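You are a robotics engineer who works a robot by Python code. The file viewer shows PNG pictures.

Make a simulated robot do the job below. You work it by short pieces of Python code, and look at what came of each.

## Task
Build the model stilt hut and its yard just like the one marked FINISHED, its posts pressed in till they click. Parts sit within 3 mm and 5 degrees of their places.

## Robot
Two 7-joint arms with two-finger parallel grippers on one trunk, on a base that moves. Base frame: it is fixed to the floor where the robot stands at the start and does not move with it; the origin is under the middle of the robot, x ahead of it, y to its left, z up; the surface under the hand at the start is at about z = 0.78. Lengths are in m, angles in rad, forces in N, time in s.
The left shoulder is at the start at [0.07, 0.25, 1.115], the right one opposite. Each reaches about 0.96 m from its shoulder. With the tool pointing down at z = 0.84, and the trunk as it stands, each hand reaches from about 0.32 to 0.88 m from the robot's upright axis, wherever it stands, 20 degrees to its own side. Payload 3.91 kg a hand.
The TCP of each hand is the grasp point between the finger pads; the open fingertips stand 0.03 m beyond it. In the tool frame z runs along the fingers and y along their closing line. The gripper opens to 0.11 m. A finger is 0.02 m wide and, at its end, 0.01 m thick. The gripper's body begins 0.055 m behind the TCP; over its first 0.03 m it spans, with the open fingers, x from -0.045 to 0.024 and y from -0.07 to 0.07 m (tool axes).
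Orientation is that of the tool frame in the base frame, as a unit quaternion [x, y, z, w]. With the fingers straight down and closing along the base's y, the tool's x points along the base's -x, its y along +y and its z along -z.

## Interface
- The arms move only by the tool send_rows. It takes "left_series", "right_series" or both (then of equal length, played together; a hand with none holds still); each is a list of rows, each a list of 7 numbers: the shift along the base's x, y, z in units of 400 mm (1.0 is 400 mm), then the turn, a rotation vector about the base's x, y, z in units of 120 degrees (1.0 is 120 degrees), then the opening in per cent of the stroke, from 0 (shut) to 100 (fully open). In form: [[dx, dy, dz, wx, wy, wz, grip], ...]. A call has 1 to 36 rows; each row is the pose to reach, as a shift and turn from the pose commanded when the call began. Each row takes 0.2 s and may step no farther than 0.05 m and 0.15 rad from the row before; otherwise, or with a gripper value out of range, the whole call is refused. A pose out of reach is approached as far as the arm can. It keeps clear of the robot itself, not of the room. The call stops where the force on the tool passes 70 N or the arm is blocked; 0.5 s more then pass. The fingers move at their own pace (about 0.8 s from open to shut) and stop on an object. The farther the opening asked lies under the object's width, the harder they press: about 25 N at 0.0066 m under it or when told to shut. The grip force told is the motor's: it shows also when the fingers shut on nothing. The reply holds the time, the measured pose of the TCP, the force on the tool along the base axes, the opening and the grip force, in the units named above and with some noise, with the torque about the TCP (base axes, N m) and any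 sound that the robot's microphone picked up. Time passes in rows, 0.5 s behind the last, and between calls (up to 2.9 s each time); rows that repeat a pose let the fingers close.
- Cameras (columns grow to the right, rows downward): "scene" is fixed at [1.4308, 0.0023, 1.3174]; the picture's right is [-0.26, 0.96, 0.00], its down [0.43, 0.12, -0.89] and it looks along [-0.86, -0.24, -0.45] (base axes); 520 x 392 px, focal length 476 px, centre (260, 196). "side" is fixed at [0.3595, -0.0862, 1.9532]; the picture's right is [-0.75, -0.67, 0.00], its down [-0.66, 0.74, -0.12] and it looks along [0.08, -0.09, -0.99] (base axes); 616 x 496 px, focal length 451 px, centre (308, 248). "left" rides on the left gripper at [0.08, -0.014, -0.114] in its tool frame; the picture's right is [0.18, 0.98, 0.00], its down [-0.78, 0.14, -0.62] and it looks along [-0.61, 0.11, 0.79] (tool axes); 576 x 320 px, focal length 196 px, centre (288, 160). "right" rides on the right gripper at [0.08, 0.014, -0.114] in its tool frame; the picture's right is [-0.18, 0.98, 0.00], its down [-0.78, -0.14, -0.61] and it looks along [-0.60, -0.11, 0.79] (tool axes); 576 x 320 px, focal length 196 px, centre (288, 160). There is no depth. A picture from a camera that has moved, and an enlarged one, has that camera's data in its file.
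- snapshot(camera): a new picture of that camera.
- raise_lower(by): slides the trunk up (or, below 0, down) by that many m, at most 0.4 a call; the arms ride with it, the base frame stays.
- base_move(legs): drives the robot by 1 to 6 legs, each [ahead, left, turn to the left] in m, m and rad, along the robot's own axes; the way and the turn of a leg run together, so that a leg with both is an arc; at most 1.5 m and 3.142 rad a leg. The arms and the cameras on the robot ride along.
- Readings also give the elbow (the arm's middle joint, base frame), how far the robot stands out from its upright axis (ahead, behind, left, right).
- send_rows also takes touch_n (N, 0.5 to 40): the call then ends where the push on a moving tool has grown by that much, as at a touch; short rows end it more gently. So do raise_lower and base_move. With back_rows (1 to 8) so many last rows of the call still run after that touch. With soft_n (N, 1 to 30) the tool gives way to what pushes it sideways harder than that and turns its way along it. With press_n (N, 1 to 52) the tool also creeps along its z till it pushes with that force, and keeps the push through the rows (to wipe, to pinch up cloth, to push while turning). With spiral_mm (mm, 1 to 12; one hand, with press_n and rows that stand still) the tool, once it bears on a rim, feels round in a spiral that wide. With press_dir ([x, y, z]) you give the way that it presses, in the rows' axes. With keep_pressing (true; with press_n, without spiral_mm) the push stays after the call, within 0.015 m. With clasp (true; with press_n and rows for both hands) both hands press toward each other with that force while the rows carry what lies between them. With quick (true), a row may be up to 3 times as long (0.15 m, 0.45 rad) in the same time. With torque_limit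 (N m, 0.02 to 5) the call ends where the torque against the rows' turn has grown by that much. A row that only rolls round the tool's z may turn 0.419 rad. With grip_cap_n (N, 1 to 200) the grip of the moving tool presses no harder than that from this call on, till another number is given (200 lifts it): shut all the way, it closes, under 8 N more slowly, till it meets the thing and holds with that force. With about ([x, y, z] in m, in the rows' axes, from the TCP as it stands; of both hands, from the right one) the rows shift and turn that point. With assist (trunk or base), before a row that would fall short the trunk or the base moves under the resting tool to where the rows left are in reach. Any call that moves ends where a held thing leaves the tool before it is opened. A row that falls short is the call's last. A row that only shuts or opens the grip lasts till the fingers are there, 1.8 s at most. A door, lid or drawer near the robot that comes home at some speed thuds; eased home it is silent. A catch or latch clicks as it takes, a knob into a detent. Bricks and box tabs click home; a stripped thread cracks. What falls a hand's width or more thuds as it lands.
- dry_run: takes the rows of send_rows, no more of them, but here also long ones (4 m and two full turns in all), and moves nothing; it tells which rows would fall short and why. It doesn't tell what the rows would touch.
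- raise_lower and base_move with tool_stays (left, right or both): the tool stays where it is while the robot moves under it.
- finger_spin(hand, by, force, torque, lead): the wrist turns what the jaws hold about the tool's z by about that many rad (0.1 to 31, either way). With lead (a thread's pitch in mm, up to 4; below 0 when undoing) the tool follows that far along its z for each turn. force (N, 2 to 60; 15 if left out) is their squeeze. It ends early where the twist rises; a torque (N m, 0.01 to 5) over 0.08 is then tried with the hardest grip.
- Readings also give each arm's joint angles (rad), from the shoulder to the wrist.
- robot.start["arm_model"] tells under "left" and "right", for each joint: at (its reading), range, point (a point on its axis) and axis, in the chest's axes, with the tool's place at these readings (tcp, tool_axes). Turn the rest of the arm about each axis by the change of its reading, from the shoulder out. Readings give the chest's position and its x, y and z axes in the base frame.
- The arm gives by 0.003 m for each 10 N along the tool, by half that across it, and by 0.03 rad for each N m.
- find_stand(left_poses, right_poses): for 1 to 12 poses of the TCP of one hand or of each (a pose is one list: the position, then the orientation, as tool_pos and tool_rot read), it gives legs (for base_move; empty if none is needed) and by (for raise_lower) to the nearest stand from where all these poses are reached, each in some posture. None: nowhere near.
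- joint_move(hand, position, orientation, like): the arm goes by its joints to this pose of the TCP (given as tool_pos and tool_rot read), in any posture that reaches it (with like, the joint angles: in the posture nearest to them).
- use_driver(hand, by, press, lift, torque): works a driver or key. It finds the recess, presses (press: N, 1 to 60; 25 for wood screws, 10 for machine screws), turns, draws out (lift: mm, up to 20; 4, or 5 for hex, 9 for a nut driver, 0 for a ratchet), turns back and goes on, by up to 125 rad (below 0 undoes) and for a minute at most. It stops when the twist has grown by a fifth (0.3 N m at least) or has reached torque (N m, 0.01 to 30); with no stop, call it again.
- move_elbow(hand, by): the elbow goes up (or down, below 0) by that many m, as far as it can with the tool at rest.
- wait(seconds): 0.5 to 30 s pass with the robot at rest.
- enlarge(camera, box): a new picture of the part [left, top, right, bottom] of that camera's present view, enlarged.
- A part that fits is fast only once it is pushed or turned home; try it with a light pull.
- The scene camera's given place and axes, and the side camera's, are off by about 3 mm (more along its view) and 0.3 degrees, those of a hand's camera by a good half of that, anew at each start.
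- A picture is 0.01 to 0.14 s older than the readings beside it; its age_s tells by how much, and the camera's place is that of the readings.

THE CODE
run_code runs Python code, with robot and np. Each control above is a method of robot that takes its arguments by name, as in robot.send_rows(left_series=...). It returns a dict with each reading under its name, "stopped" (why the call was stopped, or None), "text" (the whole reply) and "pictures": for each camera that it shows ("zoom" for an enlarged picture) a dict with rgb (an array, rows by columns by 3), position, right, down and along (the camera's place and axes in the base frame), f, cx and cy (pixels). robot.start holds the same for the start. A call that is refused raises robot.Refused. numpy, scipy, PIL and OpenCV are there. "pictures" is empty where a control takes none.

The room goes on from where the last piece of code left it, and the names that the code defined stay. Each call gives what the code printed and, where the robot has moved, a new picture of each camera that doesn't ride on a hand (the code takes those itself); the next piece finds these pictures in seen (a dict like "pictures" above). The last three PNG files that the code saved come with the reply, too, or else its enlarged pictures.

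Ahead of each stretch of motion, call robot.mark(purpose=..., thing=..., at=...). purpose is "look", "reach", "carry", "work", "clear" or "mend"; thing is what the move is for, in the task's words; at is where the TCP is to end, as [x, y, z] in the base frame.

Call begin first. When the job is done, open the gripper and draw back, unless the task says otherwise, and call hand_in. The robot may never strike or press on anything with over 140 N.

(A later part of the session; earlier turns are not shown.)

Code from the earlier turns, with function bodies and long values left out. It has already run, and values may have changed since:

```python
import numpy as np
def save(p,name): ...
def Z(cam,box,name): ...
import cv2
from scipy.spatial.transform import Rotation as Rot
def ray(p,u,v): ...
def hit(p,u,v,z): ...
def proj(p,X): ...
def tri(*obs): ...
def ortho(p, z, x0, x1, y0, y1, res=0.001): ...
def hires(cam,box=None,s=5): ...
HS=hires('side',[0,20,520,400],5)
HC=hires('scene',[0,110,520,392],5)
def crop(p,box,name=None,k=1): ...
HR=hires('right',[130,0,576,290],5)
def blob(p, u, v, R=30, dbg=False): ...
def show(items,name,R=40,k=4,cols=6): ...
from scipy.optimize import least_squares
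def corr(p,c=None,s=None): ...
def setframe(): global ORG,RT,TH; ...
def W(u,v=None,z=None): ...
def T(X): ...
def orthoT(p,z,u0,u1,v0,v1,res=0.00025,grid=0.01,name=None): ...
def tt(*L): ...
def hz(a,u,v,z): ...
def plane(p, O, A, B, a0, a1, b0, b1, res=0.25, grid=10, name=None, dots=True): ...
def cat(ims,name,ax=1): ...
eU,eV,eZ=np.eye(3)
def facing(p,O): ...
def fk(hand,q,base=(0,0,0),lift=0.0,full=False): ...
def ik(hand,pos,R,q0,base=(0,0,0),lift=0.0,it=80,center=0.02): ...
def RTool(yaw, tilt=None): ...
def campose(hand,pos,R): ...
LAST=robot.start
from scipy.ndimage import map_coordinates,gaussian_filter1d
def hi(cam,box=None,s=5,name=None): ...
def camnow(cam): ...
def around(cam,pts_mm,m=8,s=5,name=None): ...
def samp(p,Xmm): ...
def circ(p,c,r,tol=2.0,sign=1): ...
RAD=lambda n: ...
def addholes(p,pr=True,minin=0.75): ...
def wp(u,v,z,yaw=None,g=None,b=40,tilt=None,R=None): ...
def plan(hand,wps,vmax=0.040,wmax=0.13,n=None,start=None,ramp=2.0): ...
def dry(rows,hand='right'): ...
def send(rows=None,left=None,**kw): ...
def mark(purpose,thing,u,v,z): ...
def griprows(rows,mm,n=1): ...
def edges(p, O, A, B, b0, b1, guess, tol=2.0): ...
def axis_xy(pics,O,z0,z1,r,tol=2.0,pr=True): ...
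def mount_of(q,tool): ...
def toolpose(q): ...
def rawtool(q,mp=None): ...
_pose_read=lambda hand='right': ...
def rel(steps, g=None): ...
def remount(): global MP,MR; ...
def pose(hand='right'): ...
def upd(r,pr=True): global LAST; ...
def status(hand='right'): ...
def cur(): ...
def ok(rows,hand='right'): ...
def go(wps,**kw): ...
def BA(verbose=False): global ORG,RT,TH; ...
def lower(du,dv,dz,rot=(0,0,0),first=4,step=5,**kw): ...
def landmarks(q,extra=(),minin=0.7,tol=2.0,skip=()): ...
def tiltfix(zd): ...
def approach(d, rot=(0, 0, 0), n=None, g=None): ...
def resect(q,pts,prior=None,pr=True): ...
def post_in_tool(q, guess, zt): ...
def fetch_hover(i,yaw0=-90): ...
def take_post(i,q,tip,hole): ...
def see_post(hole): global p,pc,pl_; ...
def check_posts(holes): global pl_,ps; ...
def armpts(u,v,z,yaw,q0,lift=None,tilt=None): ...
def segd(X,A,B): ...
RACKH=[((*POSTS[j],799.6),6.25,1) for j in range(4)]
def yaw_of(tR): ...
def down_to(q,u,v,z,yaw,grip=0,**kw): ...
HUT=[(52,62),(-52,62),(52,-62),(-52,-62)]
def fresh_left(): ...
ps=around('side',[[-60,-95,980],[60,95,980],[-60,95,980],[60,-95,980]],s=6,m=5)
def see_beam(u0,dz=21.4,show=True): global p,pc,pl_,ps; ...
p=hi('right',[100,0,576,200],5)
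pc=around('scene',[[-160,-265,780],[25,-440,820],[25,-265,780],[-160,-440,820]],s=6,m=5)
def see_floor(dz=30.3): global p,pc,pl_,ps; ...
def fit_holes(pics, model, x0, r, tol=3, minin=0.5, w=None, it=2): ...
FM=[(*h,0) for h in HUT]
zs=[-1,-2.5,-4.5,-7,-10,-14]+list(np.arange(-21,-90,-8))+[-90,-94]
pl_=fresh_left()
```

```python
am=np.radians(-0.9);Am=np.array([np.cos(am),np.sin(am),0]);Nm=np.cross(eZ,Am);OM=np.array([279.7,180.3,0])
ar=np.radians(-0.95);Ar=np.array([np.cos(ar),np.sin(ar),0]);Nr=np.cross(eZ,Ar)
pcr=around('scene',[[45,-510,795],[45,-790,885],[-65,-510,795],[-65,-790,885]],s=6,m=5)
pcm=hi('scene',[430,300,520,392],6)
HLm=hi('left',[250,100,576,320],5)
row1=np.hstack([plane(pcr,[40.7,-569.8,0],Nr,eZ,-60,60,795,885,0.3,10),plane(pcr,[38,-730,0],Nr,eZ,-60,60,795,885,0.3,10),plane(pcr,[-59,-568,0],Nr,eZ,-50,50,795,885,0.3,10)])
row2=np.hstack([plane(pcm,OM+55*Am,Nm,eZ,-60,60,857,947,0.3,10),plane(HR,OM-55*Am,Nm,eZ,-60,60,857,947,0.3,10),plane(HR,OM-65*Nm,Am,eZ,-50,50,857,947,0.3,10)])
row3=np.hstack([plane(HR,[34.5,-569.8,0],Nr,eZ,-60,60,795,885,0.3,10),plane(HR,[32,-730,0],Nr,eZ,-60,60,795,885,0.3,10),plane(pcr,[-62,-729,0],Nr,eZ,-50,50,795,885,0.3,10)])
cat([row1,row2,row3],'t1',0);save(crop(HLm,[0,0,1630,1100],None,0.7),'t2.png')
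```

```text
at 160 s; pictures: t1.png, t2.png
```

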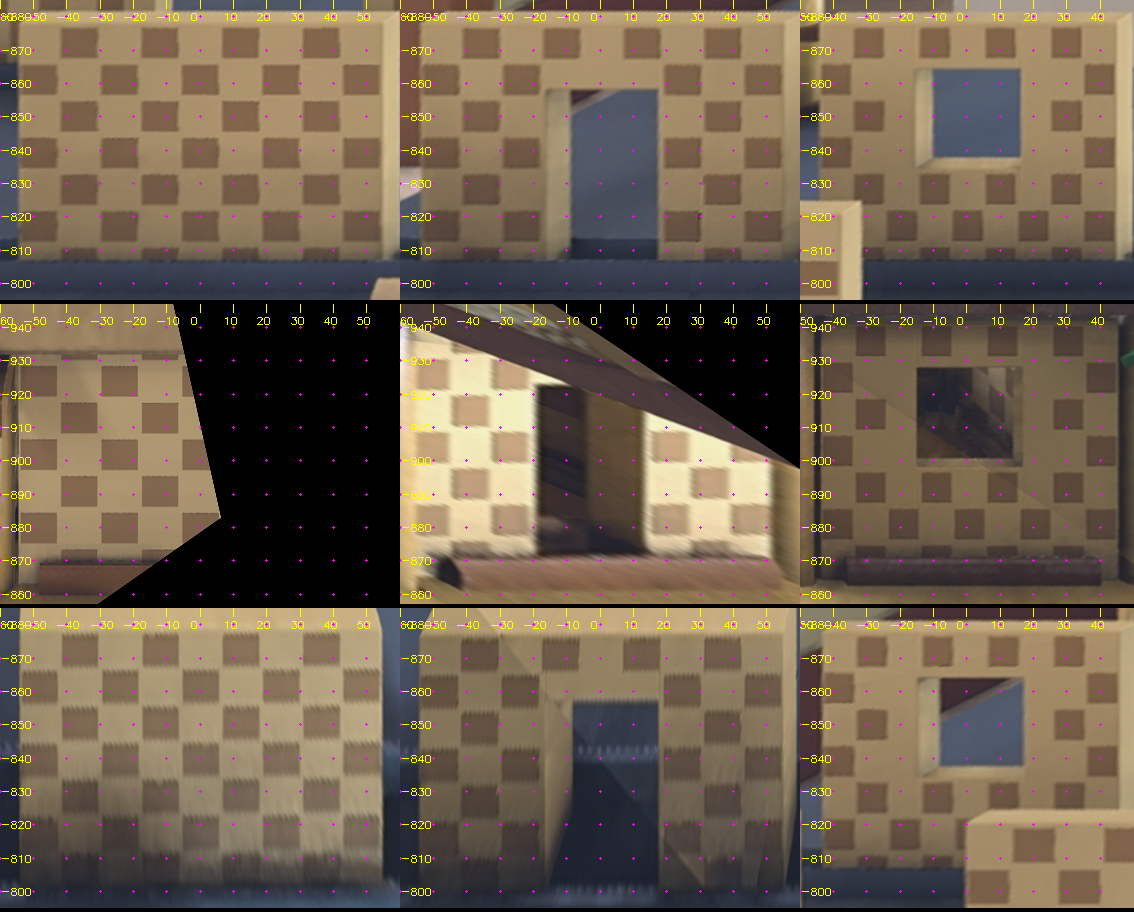

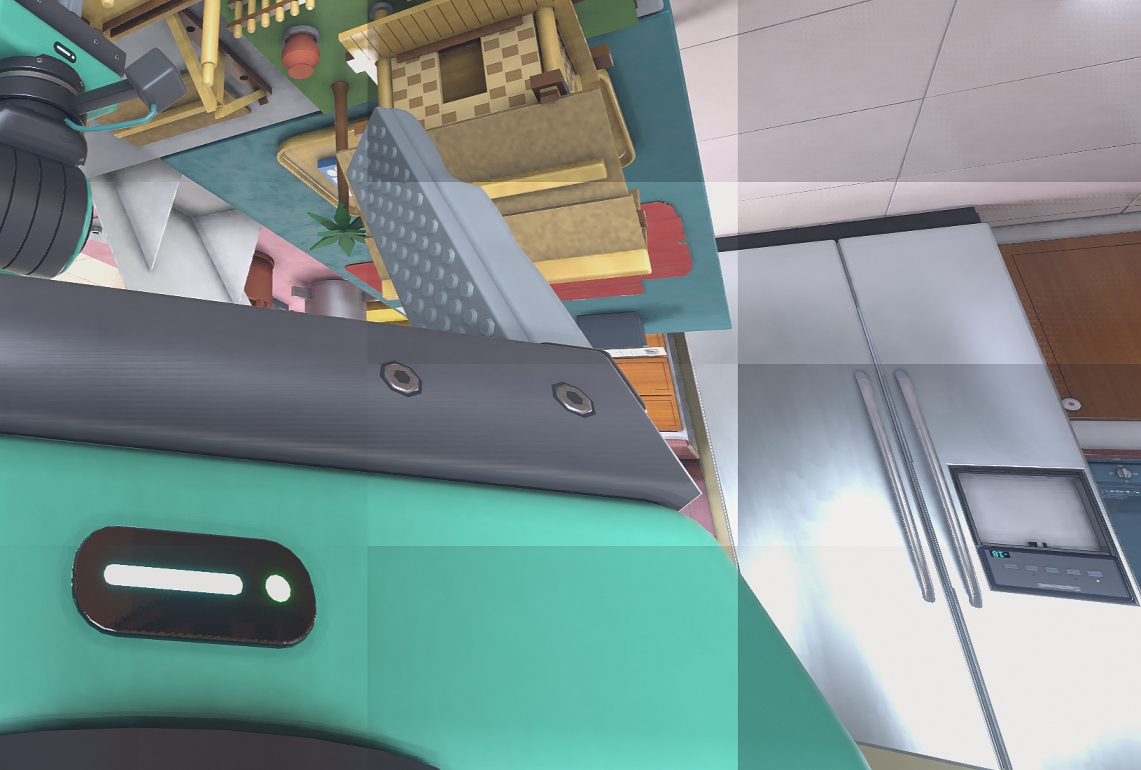

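```python
def box_edges(lo,hi_,R=np.eye(3),t=np.zeros(3),skip=()):
    lo=np.array(lo,float);hi_=np.array(hi_,float);E=[]
    for a in range(3):
        b,c_=(a+1)%3,(a+2)%3
        for sb in(0,1):
            for sc in(0,1):
                if (b,sb) in skip or (c_,sc) in skip: continue
                p0=lo.copy();p0[b]=(lo,hi_)[sb][b];p0[c_]=(lo,hi_)[sc][c_];p1=p0.copy();p1[a]=hi_[a]
                E.append((R@p0+t,R@p1+t,R@(np.eye(3)[b]*(2*sb-1)),R@(np.eye(3)[c_]*(2*sc-1))))
    return E
def XF(x): return Rot.from_rotvec(np.radians(x[3:6])).as_matrix(),np.array(x[:3],float)
def edge_obs(q,E,x,tol,R0,step=2.5,sil=False):
    R,t=XF(x);R=R@R0;c=corr(q);C=T(c['position'])*1000;out=[];H,Wd=q['rgb'].shape[:2]
    for p0,p1,n1,n2 in E:
        a,b=R@p0+t,R@p1+t;m=(a+b)/2;d=(C-m)/np.linalg.norm(C-m);f1,f2=(R@n1)@d,(R@n2)@d
        if max(f1,f2)<0.03 or (sil and min(f1,f2)>0): continue
        L=np.linalg.norm(b-a);n=max(2,int(L/step));s=np.linspace(min(1.2/L,0.3),1-min(1.2/L,0.3),n)[:,None];M=p0+(p1-p0)*s;X=M@R.T+t
        dep=(W(X/1000)-c['position'])@c['along']
        if dep.min()<0.02: continue
        uv=proj(c,W(X/1000));tg=uv[-1]-uv[0];nt=np.linalg.norm(tg)
        if nt<3: continue
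        tg/=nt;nr=np.array([-tg[1],tg[0]]);k=c['f']/dep.mean()/1000;o=np.arange(-tol*k-2,tol*k+2,0.25)
        G=uv[:,None,None,:]+o[None,:,None,None]*nr+np.linspace(-1,1,5)[None,None,:,None]*tg*min(3,nt/n/2)-0.5
        I=np.stack([map_coordinates(q['rgb'][...,ch],[G[...,1],G[...,0]],order=1,output=np.float32,mode='nearest') for ch in range(3)],-1).mean(2)
        g=np.linalg.norm(gaussian_filter1d(I,3.5,axis=1,order=1,mode='nearest'),axis=-1)*4;g[:,:6]=0;g[:,-6:]=0
        j=(g*np.exp(-0.25*(o/(tol*k))**2)).argmax(1)
        for i in range(n):
            if 3<uv[i,0]<Wd-3 and 3<uv[i,1]<H-3 and g[i,j[i]]>4 and 6<j[i]<len(o)-7: out.append((M[i],uv[i]+o[j[i]]*nr,nr,k))
    return c,out
def fit_edges(pics,E,x0,tols=(2.5,1.2,0.7),R0=np.eye(3),prior=(10,10,10,3,3,3),w=None,pr=True,sil=False):
    x=np.array(x0,float);w=w or [1]*len(pics)
    for tol in tols:
        D=[]
        for q,wi in zip(pics,w):
            c,o=edge_obs(q,E,x,tol,R0,sil=sil)
            if o: D.append((c,*[np.array(a) for a in zip(*o)],wi,q['cam']))
        def f(y):
            R,t=XF(y);R=R@R0
            return np.concatenate([((proj(c,W((M@R.T+t)/1000))-uv)*nr).sum(1)/k*wi for c,M,uv,nr,k,wi,n in D]+[(y-x0)/np.array(prior)*0.3])
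        x=least_squares(f,x,loss='cauchy',f_scale=tol/4).x
    if pr:
        r=f(x);i=0;s=[]
        for d in D: n=len(d[1]);s.append('%s %d/%d'%(d[-1],(np.abs(r[i:i+n])<0.3*d[-2]).sum(),n));i+=n
        print('fit',x.round(2),s)
    return x
def overlay(pics,E,x,name,R0=np.eye(3),size=620,m=25):
    R,t=XF(x);R=R@R0;ims=[]
    for q in pics:
        c=corr(q);C=T(c['position'])*1000;pts=np.array([R@e[i]+t for e in E for i in(0,1)]);uv=proj(c,W(pts/1000))
        l,tp_=np.maximum(uv.min(0)-m,0);r,b=np.minimum(uv.max(0)+m,q['rgb'].shape[1::-1])
        if r-l<10 or b-tp_<10: continue
        k=min(4,size/max(r-l,b-tp_));cq=crop(c,[l,tp_,r,b],None,k);im=cq['rgb'].copy()
        for p0,p1,n1,n2 in E:
            a,b_=R@p0+t,R@p1+t;d=C-(a+b_)/2
            if max((R@n1)@d,(R@n2)@d)<0: continue
            n=max(2,int(np.linalg.norm(b_-a)/3))
            for u_,v_ in proj(cq,W(np.linspace(a,b_,n)/1000)):
                if np.isfinite(u_) and abs(u_)<1e4 and abs(v_)<1e4: cv2.circle(im,(int(u_),int(v_)),1,(255,0,255),-1)
        ims.append(im)
    cat(ims,name)
WL=box_edges((-3.2,-55,-78),(3.2,55,0),skip=[(2,0)]);WS=box_edges((-3.2,-45,-78),(3.2,45,0),skip=[(2,0)])
WALLS={'plain':(37.3,-569.9),'door':(34.1,-730),'win1':(-62.5,-568),'win2':(-65.6,-728.7)}
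psr=around('side',[[45,-510,795],[45,-790,885],[-65,-510,795],[-65,-790,885]],s=6,m=5)
WP={}
for n,(u,v) in WALLS.items():
    WP[n]=fit_edges([pcr,psr,HR],WL if n in('plain','door') else WS,[u,v,878,0,0,-0.95],prior=(5,5,2,0.1,1,1),sil=True)
overlay([pcr,psr],WL,WP['plain'],'t1')
c=cur();mark('clear','floor',c[0],c[1],1010)
send(rel([(0,0,0)],30))
mark('reach','plain wall',*WP['plain'][:2],883)
go([wp(c[0],c[1],1030,-90,b=25),wp(*WP['plain'][:2],1000,-91,b=70),wp(*WP['plain'][:2],918,-91)])
p=hi('right',[60,0,576,200],5);resect(p,landmarks(p,minin=0.6,tol=3,extra=RACKH))
plane(p,[*WP['plain'][:2],878],-eV,eU,-65,65,-12,12,0.11,5,'t2')
pl_=fresh_left();plane(pl_,[0,80,0],eU,eZ,-150,90,820,900,0.22,10,'t3')
```

```text
fit [  37.64 -569.16  878.08    0.05   -0.66   -1.21] ['scene 82/104', 'side 68/89', 'right 88/109']
fit [  34.85 -729.85  877.98   -0.09   -0.36   -0.71] ['scene 72/99', 'side 97/107', 'right 80/104']
fit [ -62.03 -567.89  878.19    0.03   -0.26   -1.07] ['scene 69/89', 'side 61/67', 'right 37/39']
fit [ -64.98 -727.18  878.      0.02    0.14   -0.76] ['scene 71/94', 'side 95/99']
t 160.1 | T [-50.6   4.3 892.6] yaw -90.22 zdir [ 0.0005 -0.005  -1.    ] | F [ 0.  -0.9  0.3] tq [0.01 0.   0.  ] w 0.0304 gf 0.0 | q [ 1.17  0.27 -1.52  1.48 -1.95  1.48  0.32] elb z 1.125
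t 165.6 | T [  37.3 -568.8  920.2] yaw -91.15 zdir [ 0.0038  0.0009 -1.    ] | F [-0.3  0.4 -0.1] tq [-0.02 -0.02  0.  ] w 0.0304 gf 0.1 | q [ 1.    1.78 -1.65  2.22 -1.9   1.   -0.35] elb z 1.3135
right resect n 3 rms 0.09 d [-0.12  0.09  0.72] [-0.07  -0.181 -0.081] -> tool [  36.58 -569.33  919.74] yaw -91.20 zdir [ 0.0003  0.0004 -1.    ]
left resect n 8 rms 0.29 d [ 0.03 -0.27  0.23] [ 0.107  0.103 -0.078]
at 166 s; pictures: scene, side, t1.png, t2.png, t3.png
```

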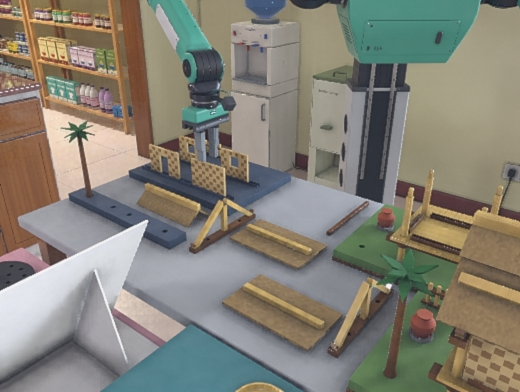

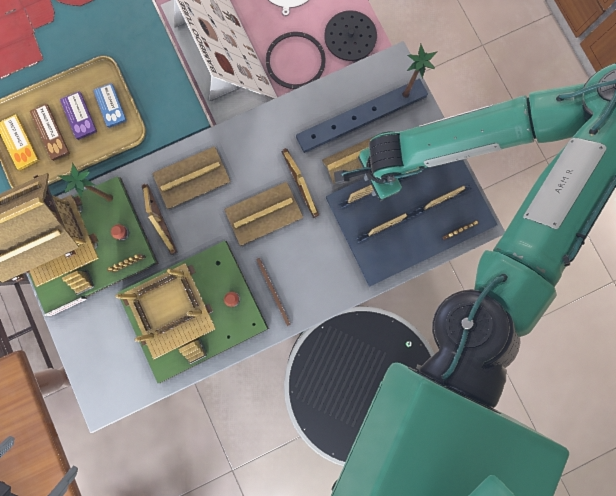

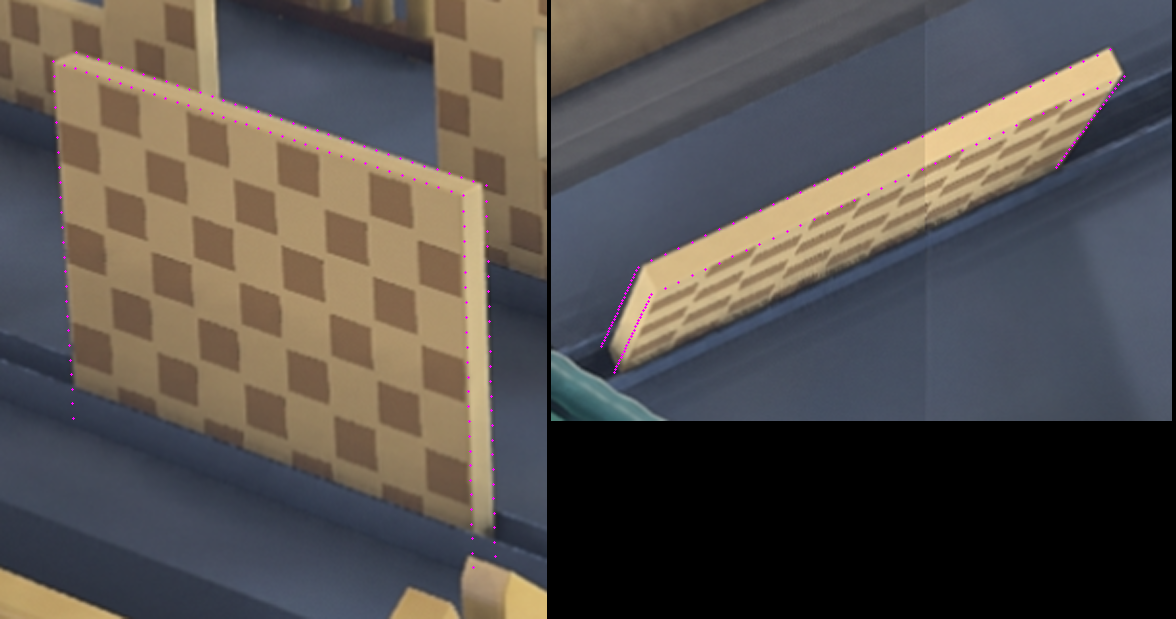

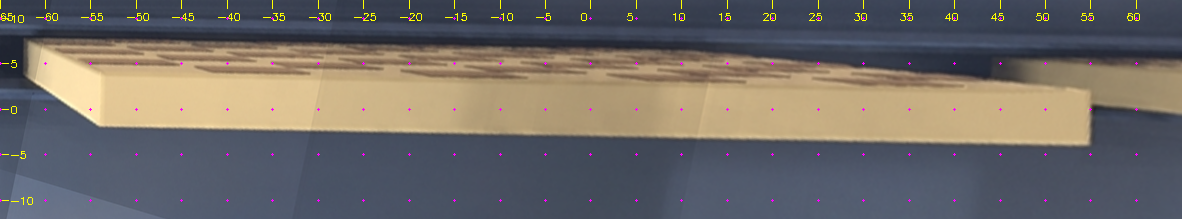

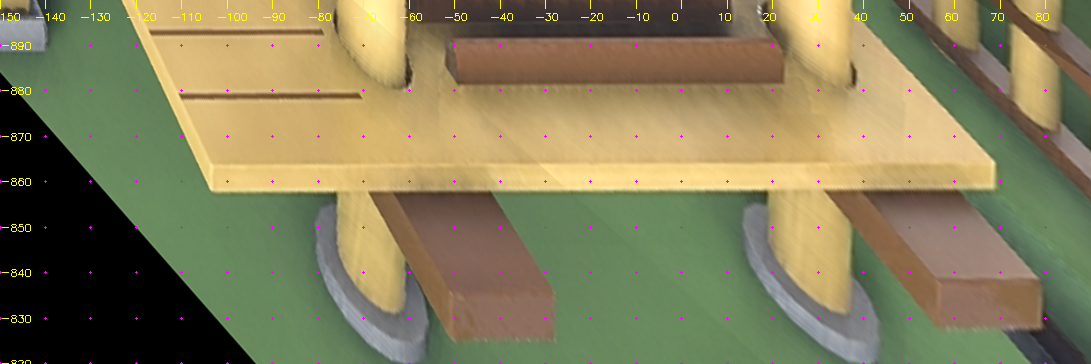

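```python
WL=box_edges((-3,-54.5,-78),(3,54.5,0));WS=box_edges((-3,-44.5,-78),(3,44.5,0))
FE=box_edges((-104,-80,-6),(70,80,0))
def site(z0=850,z1=1040,left=True):
    global pl_,ps,pc
    B=[[u,v,z] for u in(-110,100) for v in(-95,95) for z in(z0,z1)]
    ps=around('side',B,s=5,m=3);pc=around('scene',B,s=5,m=3)
    pl_=around('left',B+[[-160,-185,805],[90,115,805],[-160,115,805],[45,-160,805]],s=6,m=3)
    resect(pl_,landmarks(pl_,tol=3,minin=0.6,extra=[((*h,961),2.7,0) for h in HUT]))
site(850,970)
xF=fit_edges([ps,pc,pl_],FE,[0,0,862.5,0,0,0],sil=True);overlay([ps,pc,pl_],FE,xF,'t1',size=420)
print(fit_edges([HS,HC,HR],FE,[279.7,180.3,862.5,0,0,-0.9],sil=True))
```

```text
left resect n 10 rms 0.29 d [ 0.19 -0.15  0.33] [ 0.122  0.091 -0.078] 
fit [  0.58  -0.54 863.09   0.04   0.03  -0.17] ['side 248/258', 'scene 94/153', 'left 227/260']
fit [281.14 180.66 863.17  -0.45   0.15  -1.07] ['side 160/176', 'scene 29/40', 'right 124/163']
[281.1363 180.6581 863.1692  -0.452    0.1469  -1.0685]
at 166 s; pictures: t1.png
```

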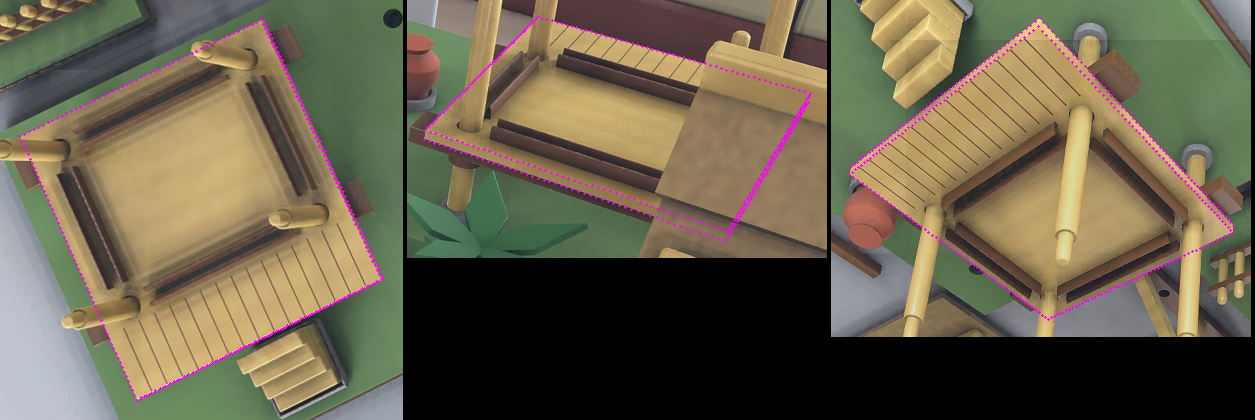

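```python
down_to(p,37.75,-569.8,883,-91.1)
assert 0.003<LAST['right_width']<0.008
c=cur();mark('carry','plain wall',52.5,0,946)
go([wp(c[0],c[1],975,-91,b=50),wp(60,-300,1070,-90.5,b=100),wp(52.5,0,1072,-90,b=20),wp(52.5,0,1040,-90)],ramp=3)
def see_wall(E,x0,yaw=0):
    global p
    site(900,1060);p=hi('right',[60,0,520,200],5)
    resect(p,landmarks(p,minin=0.6,tol=2,extra=[((*h,961),2.7,0) for h in HUT]))
    R0=Rot.from_euler('z',yaw,degrees=True).as_matrix()
    x=fit_edges([ps,pc,pl_,p],E,x0,(3,1.5,0.8),R0,prior=(4,4,3,1,1,1),w=[1,1,1,0.6],sil=True)
    R,t=XF(x);L=np.abs(E[0][0][1]) 
    print('bottom ends',[(R@R0@np.array([0,s*L,-78])+t).round(2) for s in(1,-1)])
    overlay([ps,pc,pl_,p],E,x,'t1',R0,size=400);return x
c=cur();x=see_wall(WL,[c[0],c[1],c[2]-5,0,0,0])
```

```text
t 167.3 | T [  37.5 -569.9  880.7] yaw -91.16 zdir [-0.0003  0.0006 -1.    ] | F [-0.  -0.4  0.5] tq [-0.01 -0.01 -0.02] w 0.0055 gf 25.3 | q [ 0.95  1.71 -1.7   2.16 -1.97  0.92 -0.3 ] elb z 1.3017
t 172.4 | T [  53.1    0.7 1041.8] yaw -89.59 zdir [-0.0037  0.0008 -1.    ] | F [ 0.2 -0.  -0.2] tq [-0.   -0.02 -0.01] w 0.0057 gf 24.7 | q [ 1.38  0.36 -1.4   1.41 -1.76  1.64  0.11] elb z 1.2088
left resect n 9 rms 0.27 d [0.41 0.89 0.4 ] [ 0.024  0.015 -0.032] 
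right resect n 3 rms 0.44 d [-0.19 -0.72  0.41] [-0.258 -0.024 -0.304] -> tool [  52.82    0.57 1041.39] yaw -89.37 zdir [-0.0081 -0.0031 -1.    ]
fit [  52.46    0.41 1038.93    0.04    0.36    0.45] ['side 83/107', 'scene 124/143', 'left 129/139', 'right 53/108']
bottom ends [array([ 51.54,  54.97, 960.97]), array([ 52.4 , -54.03, 960.89])]
at 172 s; pictures: scene, side, t1.png
```

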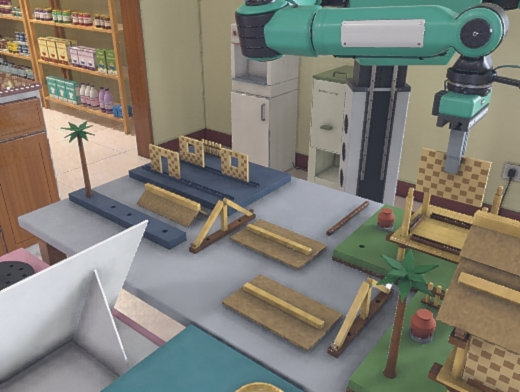

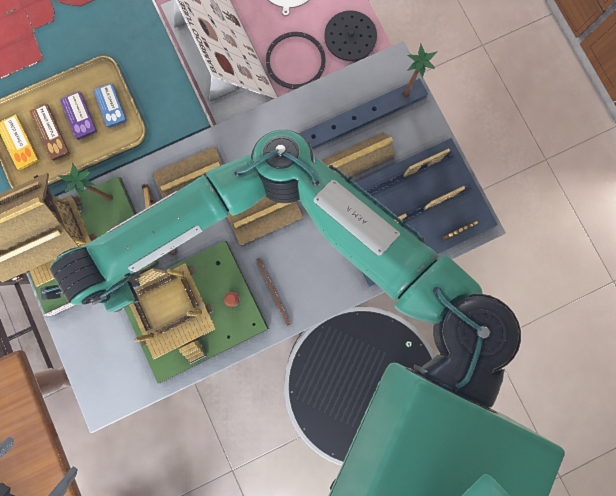

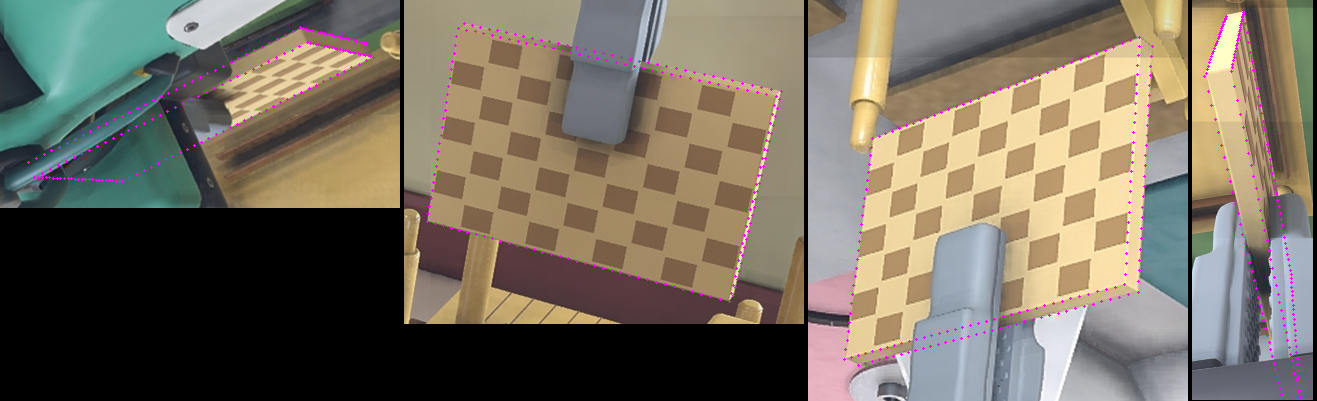

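```python
def seat(d,rot,dz,tn=4.5,slow=14):
    zs=[-3,-8]+list(np.arange(-16,dz+slow,-8))+list(np.arange(dz+slow-2,dz,-4))+[dz]
    return send(rel([(d[0]*f,d[1]*f,z,*(np.array(rot)*f)) for z,f in zip(zs,[0.6]+[1]*50)]),touch_n=tn)
seat((0.3,-0.3),(0,-0.36,-0.6),-100.5)
c=cur();site(860,970);x=fit_edges([ps,pc,pl_],box_edges((-3,-54.5,-68),(3,54.5,0),skip=[(2,0)]),[c[0],c[1],c[2]-3,0,0,0],prior=(4,4,3,1,1,1),sil=True)
overlay([ps,pc,pl_],WL,x,'t1',size=400)
```

```text
t 177.4 | T [ 52.4   1.4 943.1] yaw -90.45 zdir [ 0.004   0.0006 -1.    ] | F [-0.3 -0.6  0.6] tq [-0.01  0.05  0.02] w 0.0057 gf 25.5 | q [ 1.27  0.34 -1.46  1.34 -1.86  1.51  0.09] elb z 1.1654
   >> stopped in row 15 (right hand): the force on the tool changed by as much as was asked; the commanded pose now lies on the row's line, as far along as the tool got
left resect n 6 rms 0.28 d [0.02 0.35 0.38] [-0.007  0.054 -0.046] 
fit [ 52.43   0.82 941.24  -0.31   1.68   0.25] ['side 41/74', 'scene 52/61', 'left 35/83']
at 177 s; pictures: scene, side, t1.png
```

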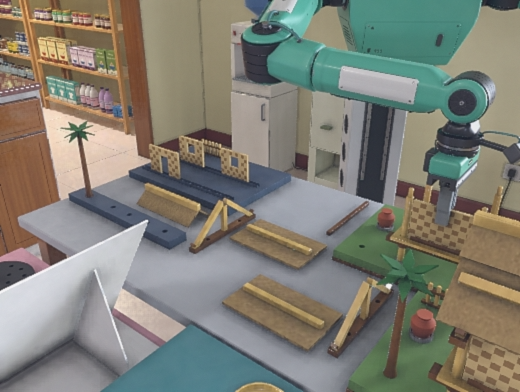

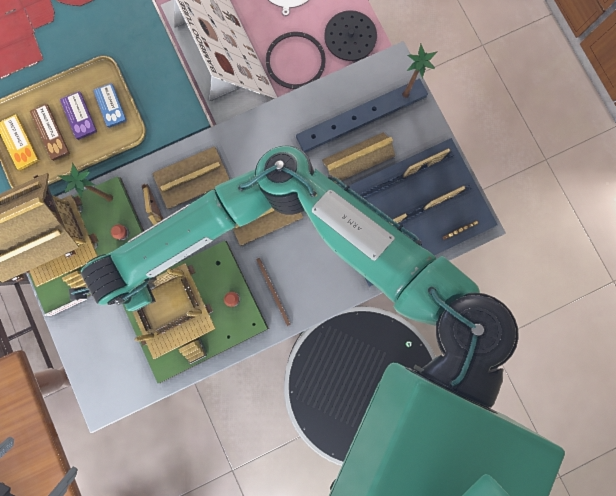

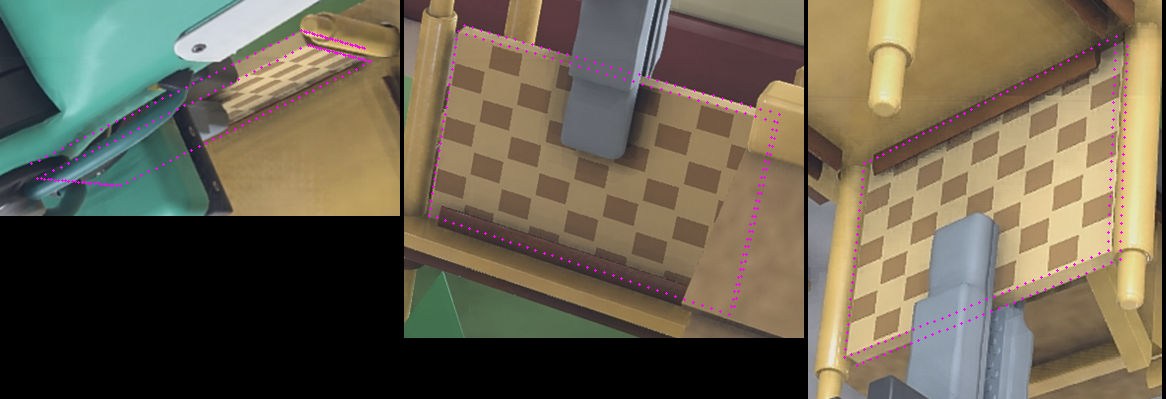

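```python
c=cur();mark('clear','plain wall',c[0],c[1],1010)
send(rel([(0,0,0)],30))
mark('reach','door wall',*WP['door'][:2],883)
go([wp(c[0],c[1],1025,-90,b=25),wp(*WP['door'][:2],1000,-90.9,b=70),wp(*WP['door'][:2],918,-90.9)])
p=hi('right',[60,0,576,200],5);resect(p,landmarks(p,minin=0.6,tol=3,extra=RACKH))
x=fit_edges([p,psr,pcr],WL,WP['door'],prior=(5,5,1,0.1,1,1),sil=True)
plane(p,[*WP['door'][:2],878],-eV,eU,-65,65,-12,12,0.11,5,'t2')
```

```text
t 178.3 | T [ 52.5   1.4 943.1] yaw -90.46 zdir [ 0.0038 -0.0009 -1.    ] | F [-0.1 -0.6 -0.6] tq [0.01 0.   0.02] w 0.0303 gf 0.0 | q [ 1.27  0.34 -1.46  1.34 -1.86  1.51  0.09] elb z 1.1654
t 184.1 | T [  34.9 -730.5  916.4] yaw -91.02 zdir [ 0.0058  0.0035 -1.    ] | F [0.4 1.1 0. ] tq [0.02 0.02 0.01] w 0.0303 gf 0.2 | q [ 1.11  2.06 -1.86  2.05 -1.71  0.84 -0.88] elb z 1.3503
right resect n 1 rms 0.01 d [-0.36 -0.17  0.24] [-0.003 -0.166 -0.118] -> tool [  34.18 -730.33  916.14] yaw -91.03 zdir [ 0.0023  0.0042 -1.    ]
fit [  34.93 -729.37  878.21   -0.05    0.09   -0.97] ['right 69/148', 'side 140/150', 'scene 100/105']
at 184 s; pictures: scene, side, t2.png
```

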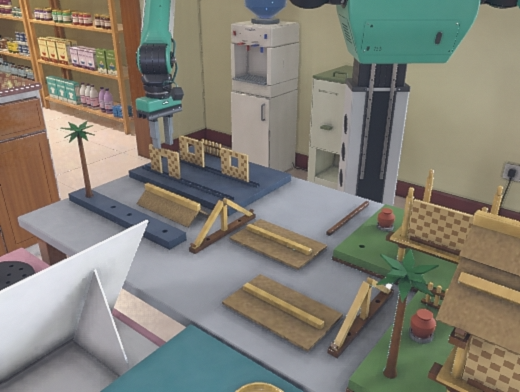

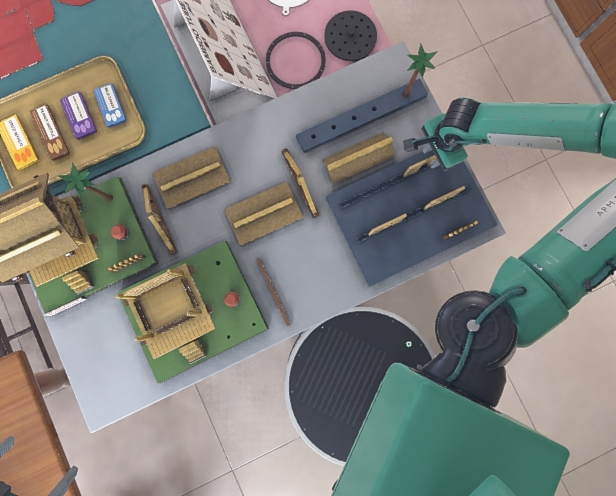

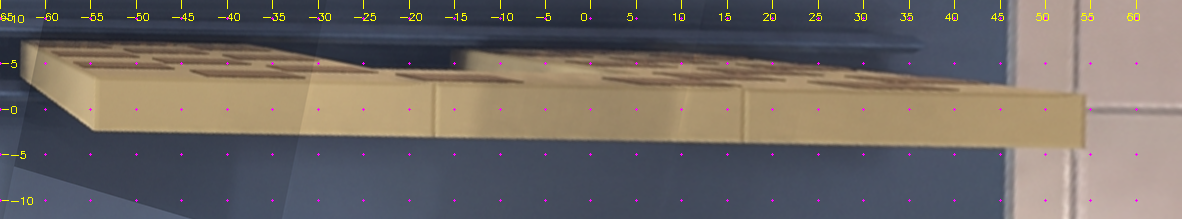

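```python
down_to(p,34.5,-729.7,884,-91.0)
assert 0.003<LAST['right_width']<0.008
c=cur();mark('carry','door wall',-51.4,0,946);zg=c[2]-878
go([wp(c[0],c[1],975,-91,b=50),wp(55,-430,1070,-90.5,b=120),wp(-51.4,0,1075,-90,b=20),wp(-51.4,0,1040,-90)],ramp=3)
c=cur();x=see_wall(WL,[c[0],c[1],c[2]-zg,0,0,0])
```

```text
t 185.9 | T [  36.2 -729.9  886.2] yaw -90.97 zdir [-0.0058  0.     -1.    ] | F [-0.6 -0.1 -0.9] tq [0.   0.02 0.01] w 0.0051 gf 24.6 | q [ 1.09  1.99 -1.92  2.   -1.74  0.78 -0.84] elb z 1.3417
t 191.9 | T [ -50.9   -0.4 1041.7] yaw -90.12 zdir [ 0.0028  0.0037 -1.    ] | F [ 0.6  0.6 -0.9] tq [-0.   -0.02  0.  ] w 0.0051 gf 24.6 | q [ 1.35  0.31 -1.41  1.62 -1.78  1.67  0.38] elb z 1.1963
left resect n 8 rms 0.48 d [0.42 0.48 0.37] [-0.002  0.026 -0.064] 
right resect n 7 rms 1.45 d [-0.41 -0.21  2.05] [-0.16   0.061 -0.057] -> tool [ -51.46   -1.75 1040.14] yaw -90.04 zdir [ 0.0026  0.0009 -1.    ]
fit [ -51.34   -1.8  1032.93    0.13   -0.18   -0.09] ['side 74/109', 'scene 115/136', 'left 119/128', 'right 67/93']
bottom ends [array([-51.01,  52.88, 955.06]), array([-51.18, -56.12, 954.8 ])]
at 192 s; pictures: scene, side, t1.png
```

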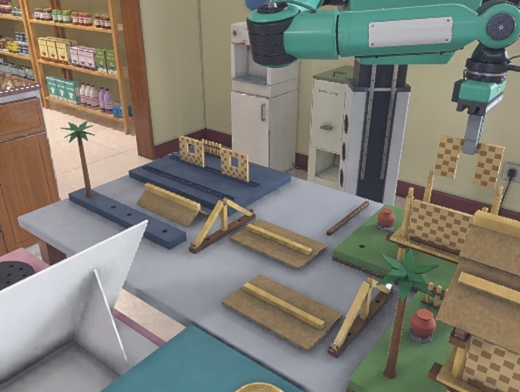

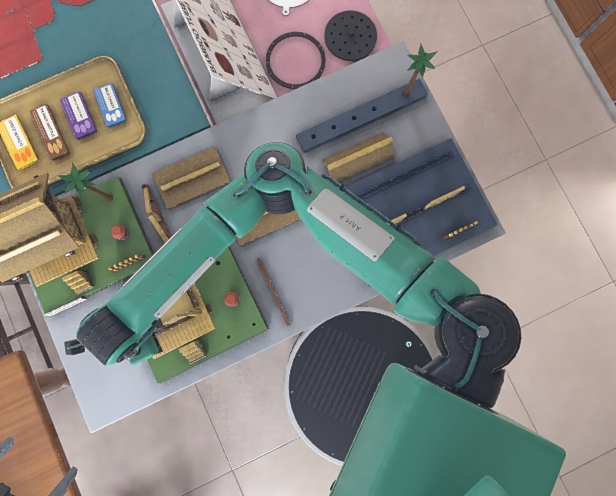

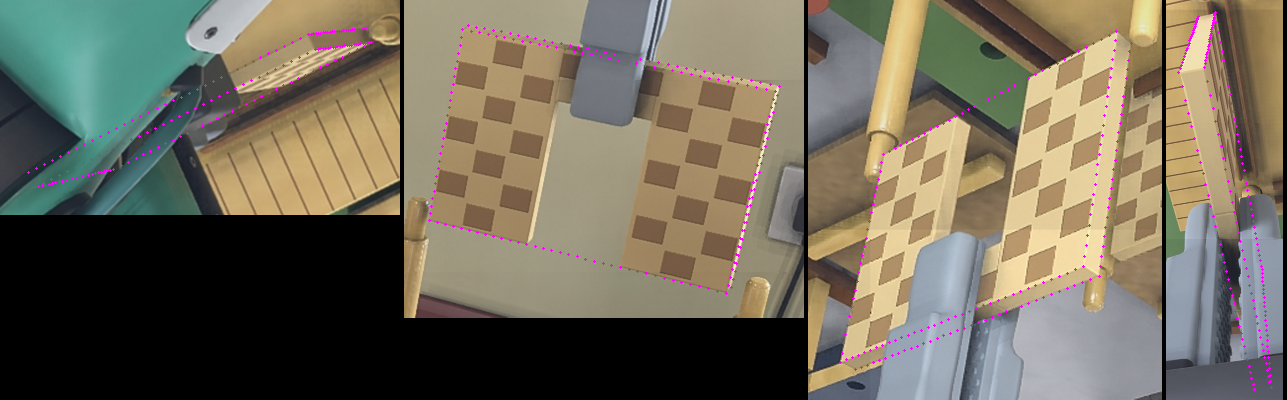

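```python
def seat(d,rot,dz,tn=4.5,slow=14):
    zs=[-2,-5,-9,-15]+list(np.arange(-23,dz+slow,-8))+list(np.arange(dz+slow-2,dz,-4))+[dz]
    return send(rel([(d[0]*f,d[1]*f,z,*(np.array(rot)*f)) for z,f in zip(zs,[0.7]+[1]*50)]),touch_n=tn)
seat((0.1,1.5),(-0.1,0.15,-0.05),-94.5)
c=cur();site(860,970);WT=box_edges((-3,-54.5,-68),(3,54.5,0),skip=[(2,0)]);x=fit_edges([ps,pc,pl_],WT,[c[0],c[1],c[2]-zg,0,0,0],prior=(4,4,3,.3,.3,1),sil=True)
overlay([ps,pc,pl_],WL,x,'t1',size=400)
```

```text
t 196.8 | T [-51.5   1.2 949.2] yaw -90.06 zdir [ 0.0027 -0.0013 -1.    ] | F [-0.8  0.2  0.4] tq [0.01 0.05 0.01] w 0.0051 gf 25.2 | q [ 1.24  0.3  -1.49  1.56 -1.89  1.55  0.35] elb z 1.1543
   >> stopped in row 16 (right hand): the force on the tool changed by as much as was asked; the commanded pose now lies on the row's line, as far along as the tool got
left resect n 6 rms 0.26 d [0.11 0.54 0.41] [ 0.006  0.054 -0.053] 
fit [-51.83  -0.39 941.05   0.24   0.15   0.44] ['side 21/39', 'scene 54/78', 'left 67/87']
at 197 s; pictures: scene, side, t1.png
```

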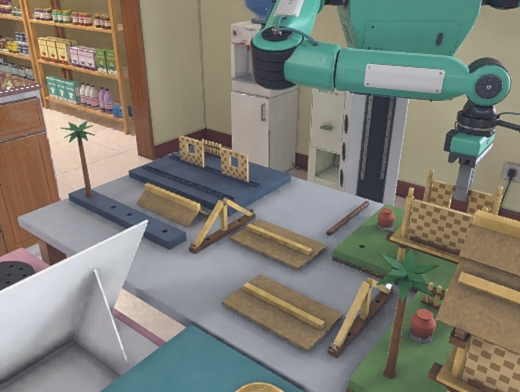

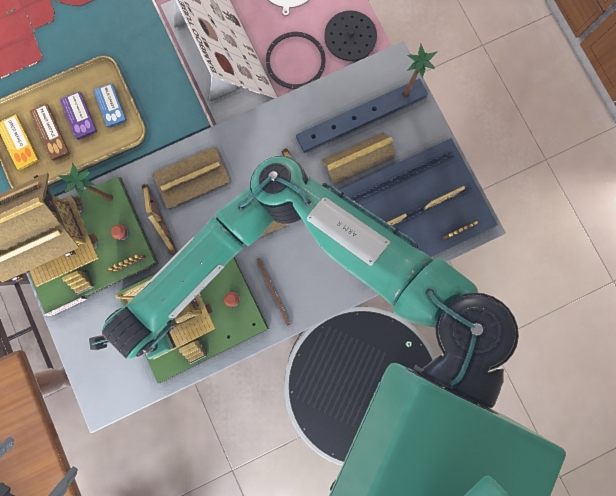

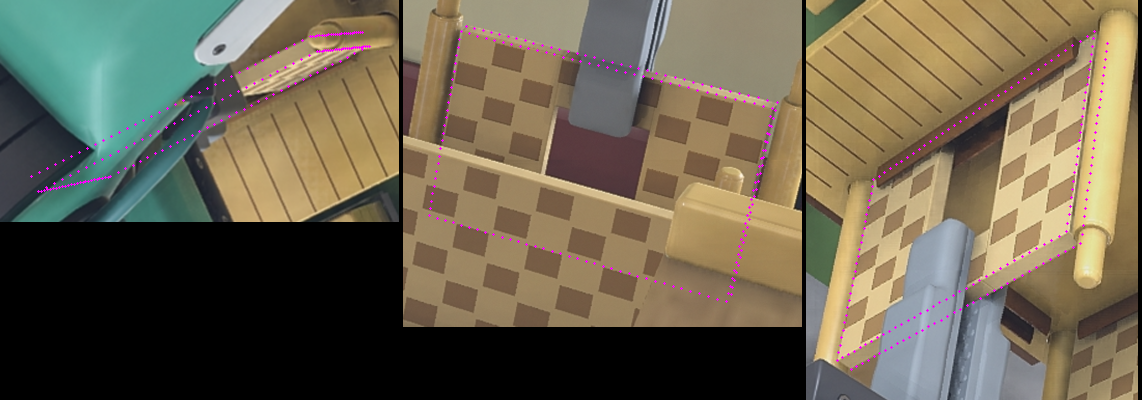

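```python
c=cur();mark('clear','door wall',c[0],c[1],1010)
send(rel([(0,0,0)],30))
mark('reach','window wall',*WP['win1'][:2],883)
go([wp(c[0],c[1],1025,-90,b=25),wp(-5,-330,1005,-90.5,b=120),wp(-55,-560,935,-91,b=12),wp(*WP['win1'][:2],912,-91)])
p=hi('right',[60,0,576,200],5);resect(p,landmarks(p,minin=0.6,tol=3,extra=RACKH))
plane(p,[*WP['win1'][:2],878],-eV,eU,-65,65,-12,12,0.11,5,'t2')
```

```text
t 197.3 | T [-51.3   1.3 949.2] yaw -90.06 zdir [ 0.0025 -0.0025 -1.    ] | F [ 0.2 -0.8  1. ] tq [-0.01 -0.02  0.02] w 0.03 gf 0.1 | q [ 1.24  0.3  -1.49  1.56 -1.89  1.55  0.35] elb z 1.1575
t 201.6 | T [ -61.9 -571.2  914.3] yaw -90.60 zdir [ 0.      0.0024 -1.    ] | F [0.1 0.5 0.5] tq [-0.03  0.03 -0.01] w 0.03 gf 0.0 | q [ 0.91  1.84 -1.76  2.44 -2.18  0.93 -0.1 ] elb z 1.335
Traceback (most recent call last):
  File "code80", line 6, in <module>
    p=hi('right',[60,0,576,200],5);resect(p,landmarks(p,minin=0.6,tol=3,extra=RACKH))
                                   ~~~~~~^^^^^^^^^^^^^^^^^^^^^^^^^^^^^^^^^^^^^^^^^^^^
  File "code42", line 4, in resect
    X=W(np.array([a for a,b in pts])/1000);uv=np.array([b for a,b in pts]);prior=np.array([.001]*3+[.005]*3) if prior is None else prior
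  File "code14", line 12, in W
    return a@RT.T+ORG
           ~^~~~~
ValueError: matmul: Input operand 1 has a mismatch in its core dimension 0, with gufunc signature (n?,k),(k,m?)->(n?,m?) (size 3 is different from 0)
at 202 s; pictures: scene, side, 1393_zoom.png, 1394_zoom.png, 1395_zoom.png
```

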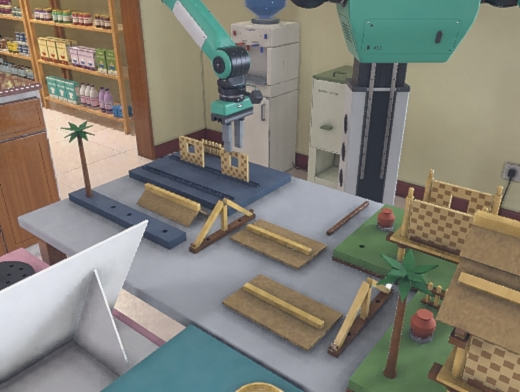

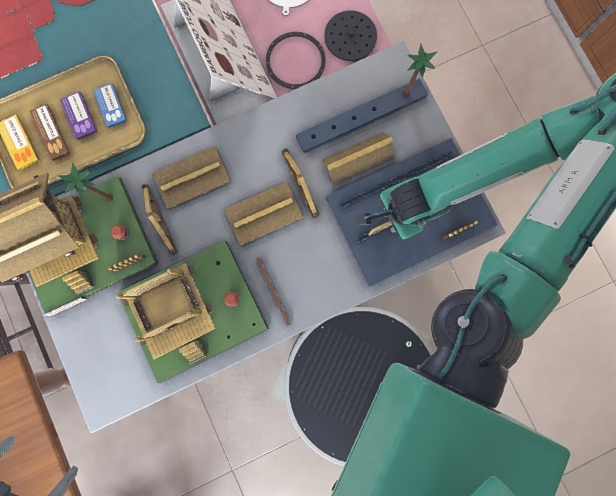

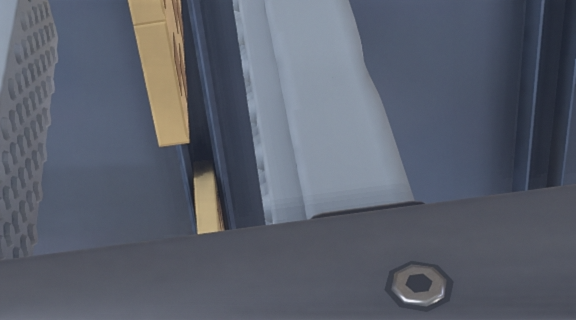

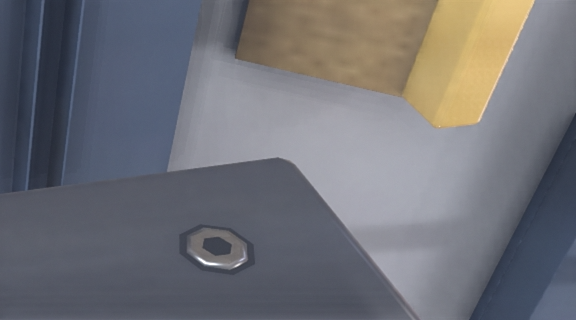

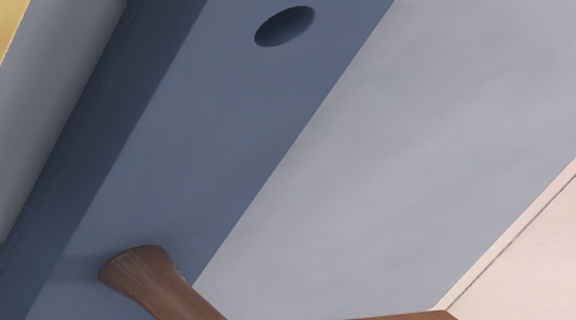

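```python
_resect=resect
def resect(q,pts,**k):
    if len(pts)==0: print(q['cam'],'no landmarks');return
    return _resect(q,pts,**k)
x=fit_edges([p],WS,WP['win1'],prior=(5,5,1,0.1,0.3,1),sil=True)
plane(p,[*WP['win1'][:2],878],-eV,eU,-65,65,-12,12,0.11,5,'t2');print(toolpose(p)[0])
```

```text
fit [ -61.71 -568.56  878.3     0.01   -0.16   -0.95] ['right 122/135']
[ -61.896  -571.2053  914.295 ]
at 202 s; pictures: t2.png
```

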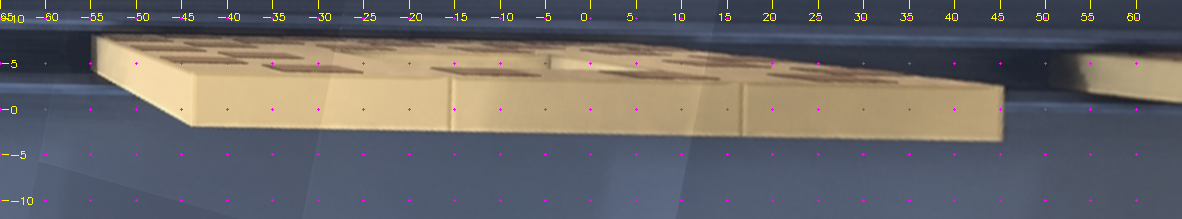

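```python
down_to(p,x[0],x[1],884,-90+x[5])
assert 0.003<LAST['right_width']<0.008
c=cur();mark('carry','window wall',0.3,61.5,946);zg=c[2]-878
go([wp(c[0],c[1],918,-91,b=12),wp(25,-500,1000,-80,b=50),wp(20,-250,1075,-42,b=100),wp(0.3,61.5,1075,0,b=20),wp(0.3,61.5,1046,0)],ramp=3)
c=cur();x=see_wall(WS,[c[0],c[1],c[2]-zg,0,0,0],90)
```

```text
t 203.7 | T [ -62.  -567.7  882.4] yaw -91.22 zdir [-0.0004 -0.0051 -1.    ] | F [ 0.2  0.1 -0.5] tq [0.   0.02 0.01] w 0.0055 gf 25.1 | q [ 0.88  1.75 -1.81  2.39 -2.27  0.9  -0.  ] elb z 1.3162
t 209.3 | T [   0.4   63.4 1045.1] yaw -0.09 zdir [-0.0015  0.0034 -1.    ] | F [0. 0. 0.] tq [0.01 0.02 0.  ] w 0.0055 gf 24.9 | q [ 1.4   0.18 -1.42  1.29 -1.77  1.64 -1.39] elb z 1.2145
left resect n 7 rms 0.26 d [0.13 0.4  0.43] [-0.004  0.049 -0.048] 
right resect n 4 rms 0.15 d [0.97 0.55 0.71] [ 0.002 -0.114 -0.126] -> tool [   1.33   63.89 1044.89] yaw -0.06 zdir [-0.002   0.0006 -1.    ]
fit [   1.6    63.9  1041.37    0.41    0.51   -0.24] ['side 63/74', 'scene 103/113', 'left 111/123', 'right 78/108']
bottom ends [array([-43.59,  64.64, 963.77]), array([ 45.41,  64.27, 962.98])]
at 209 s; pictures: scene, side, t1.png
```

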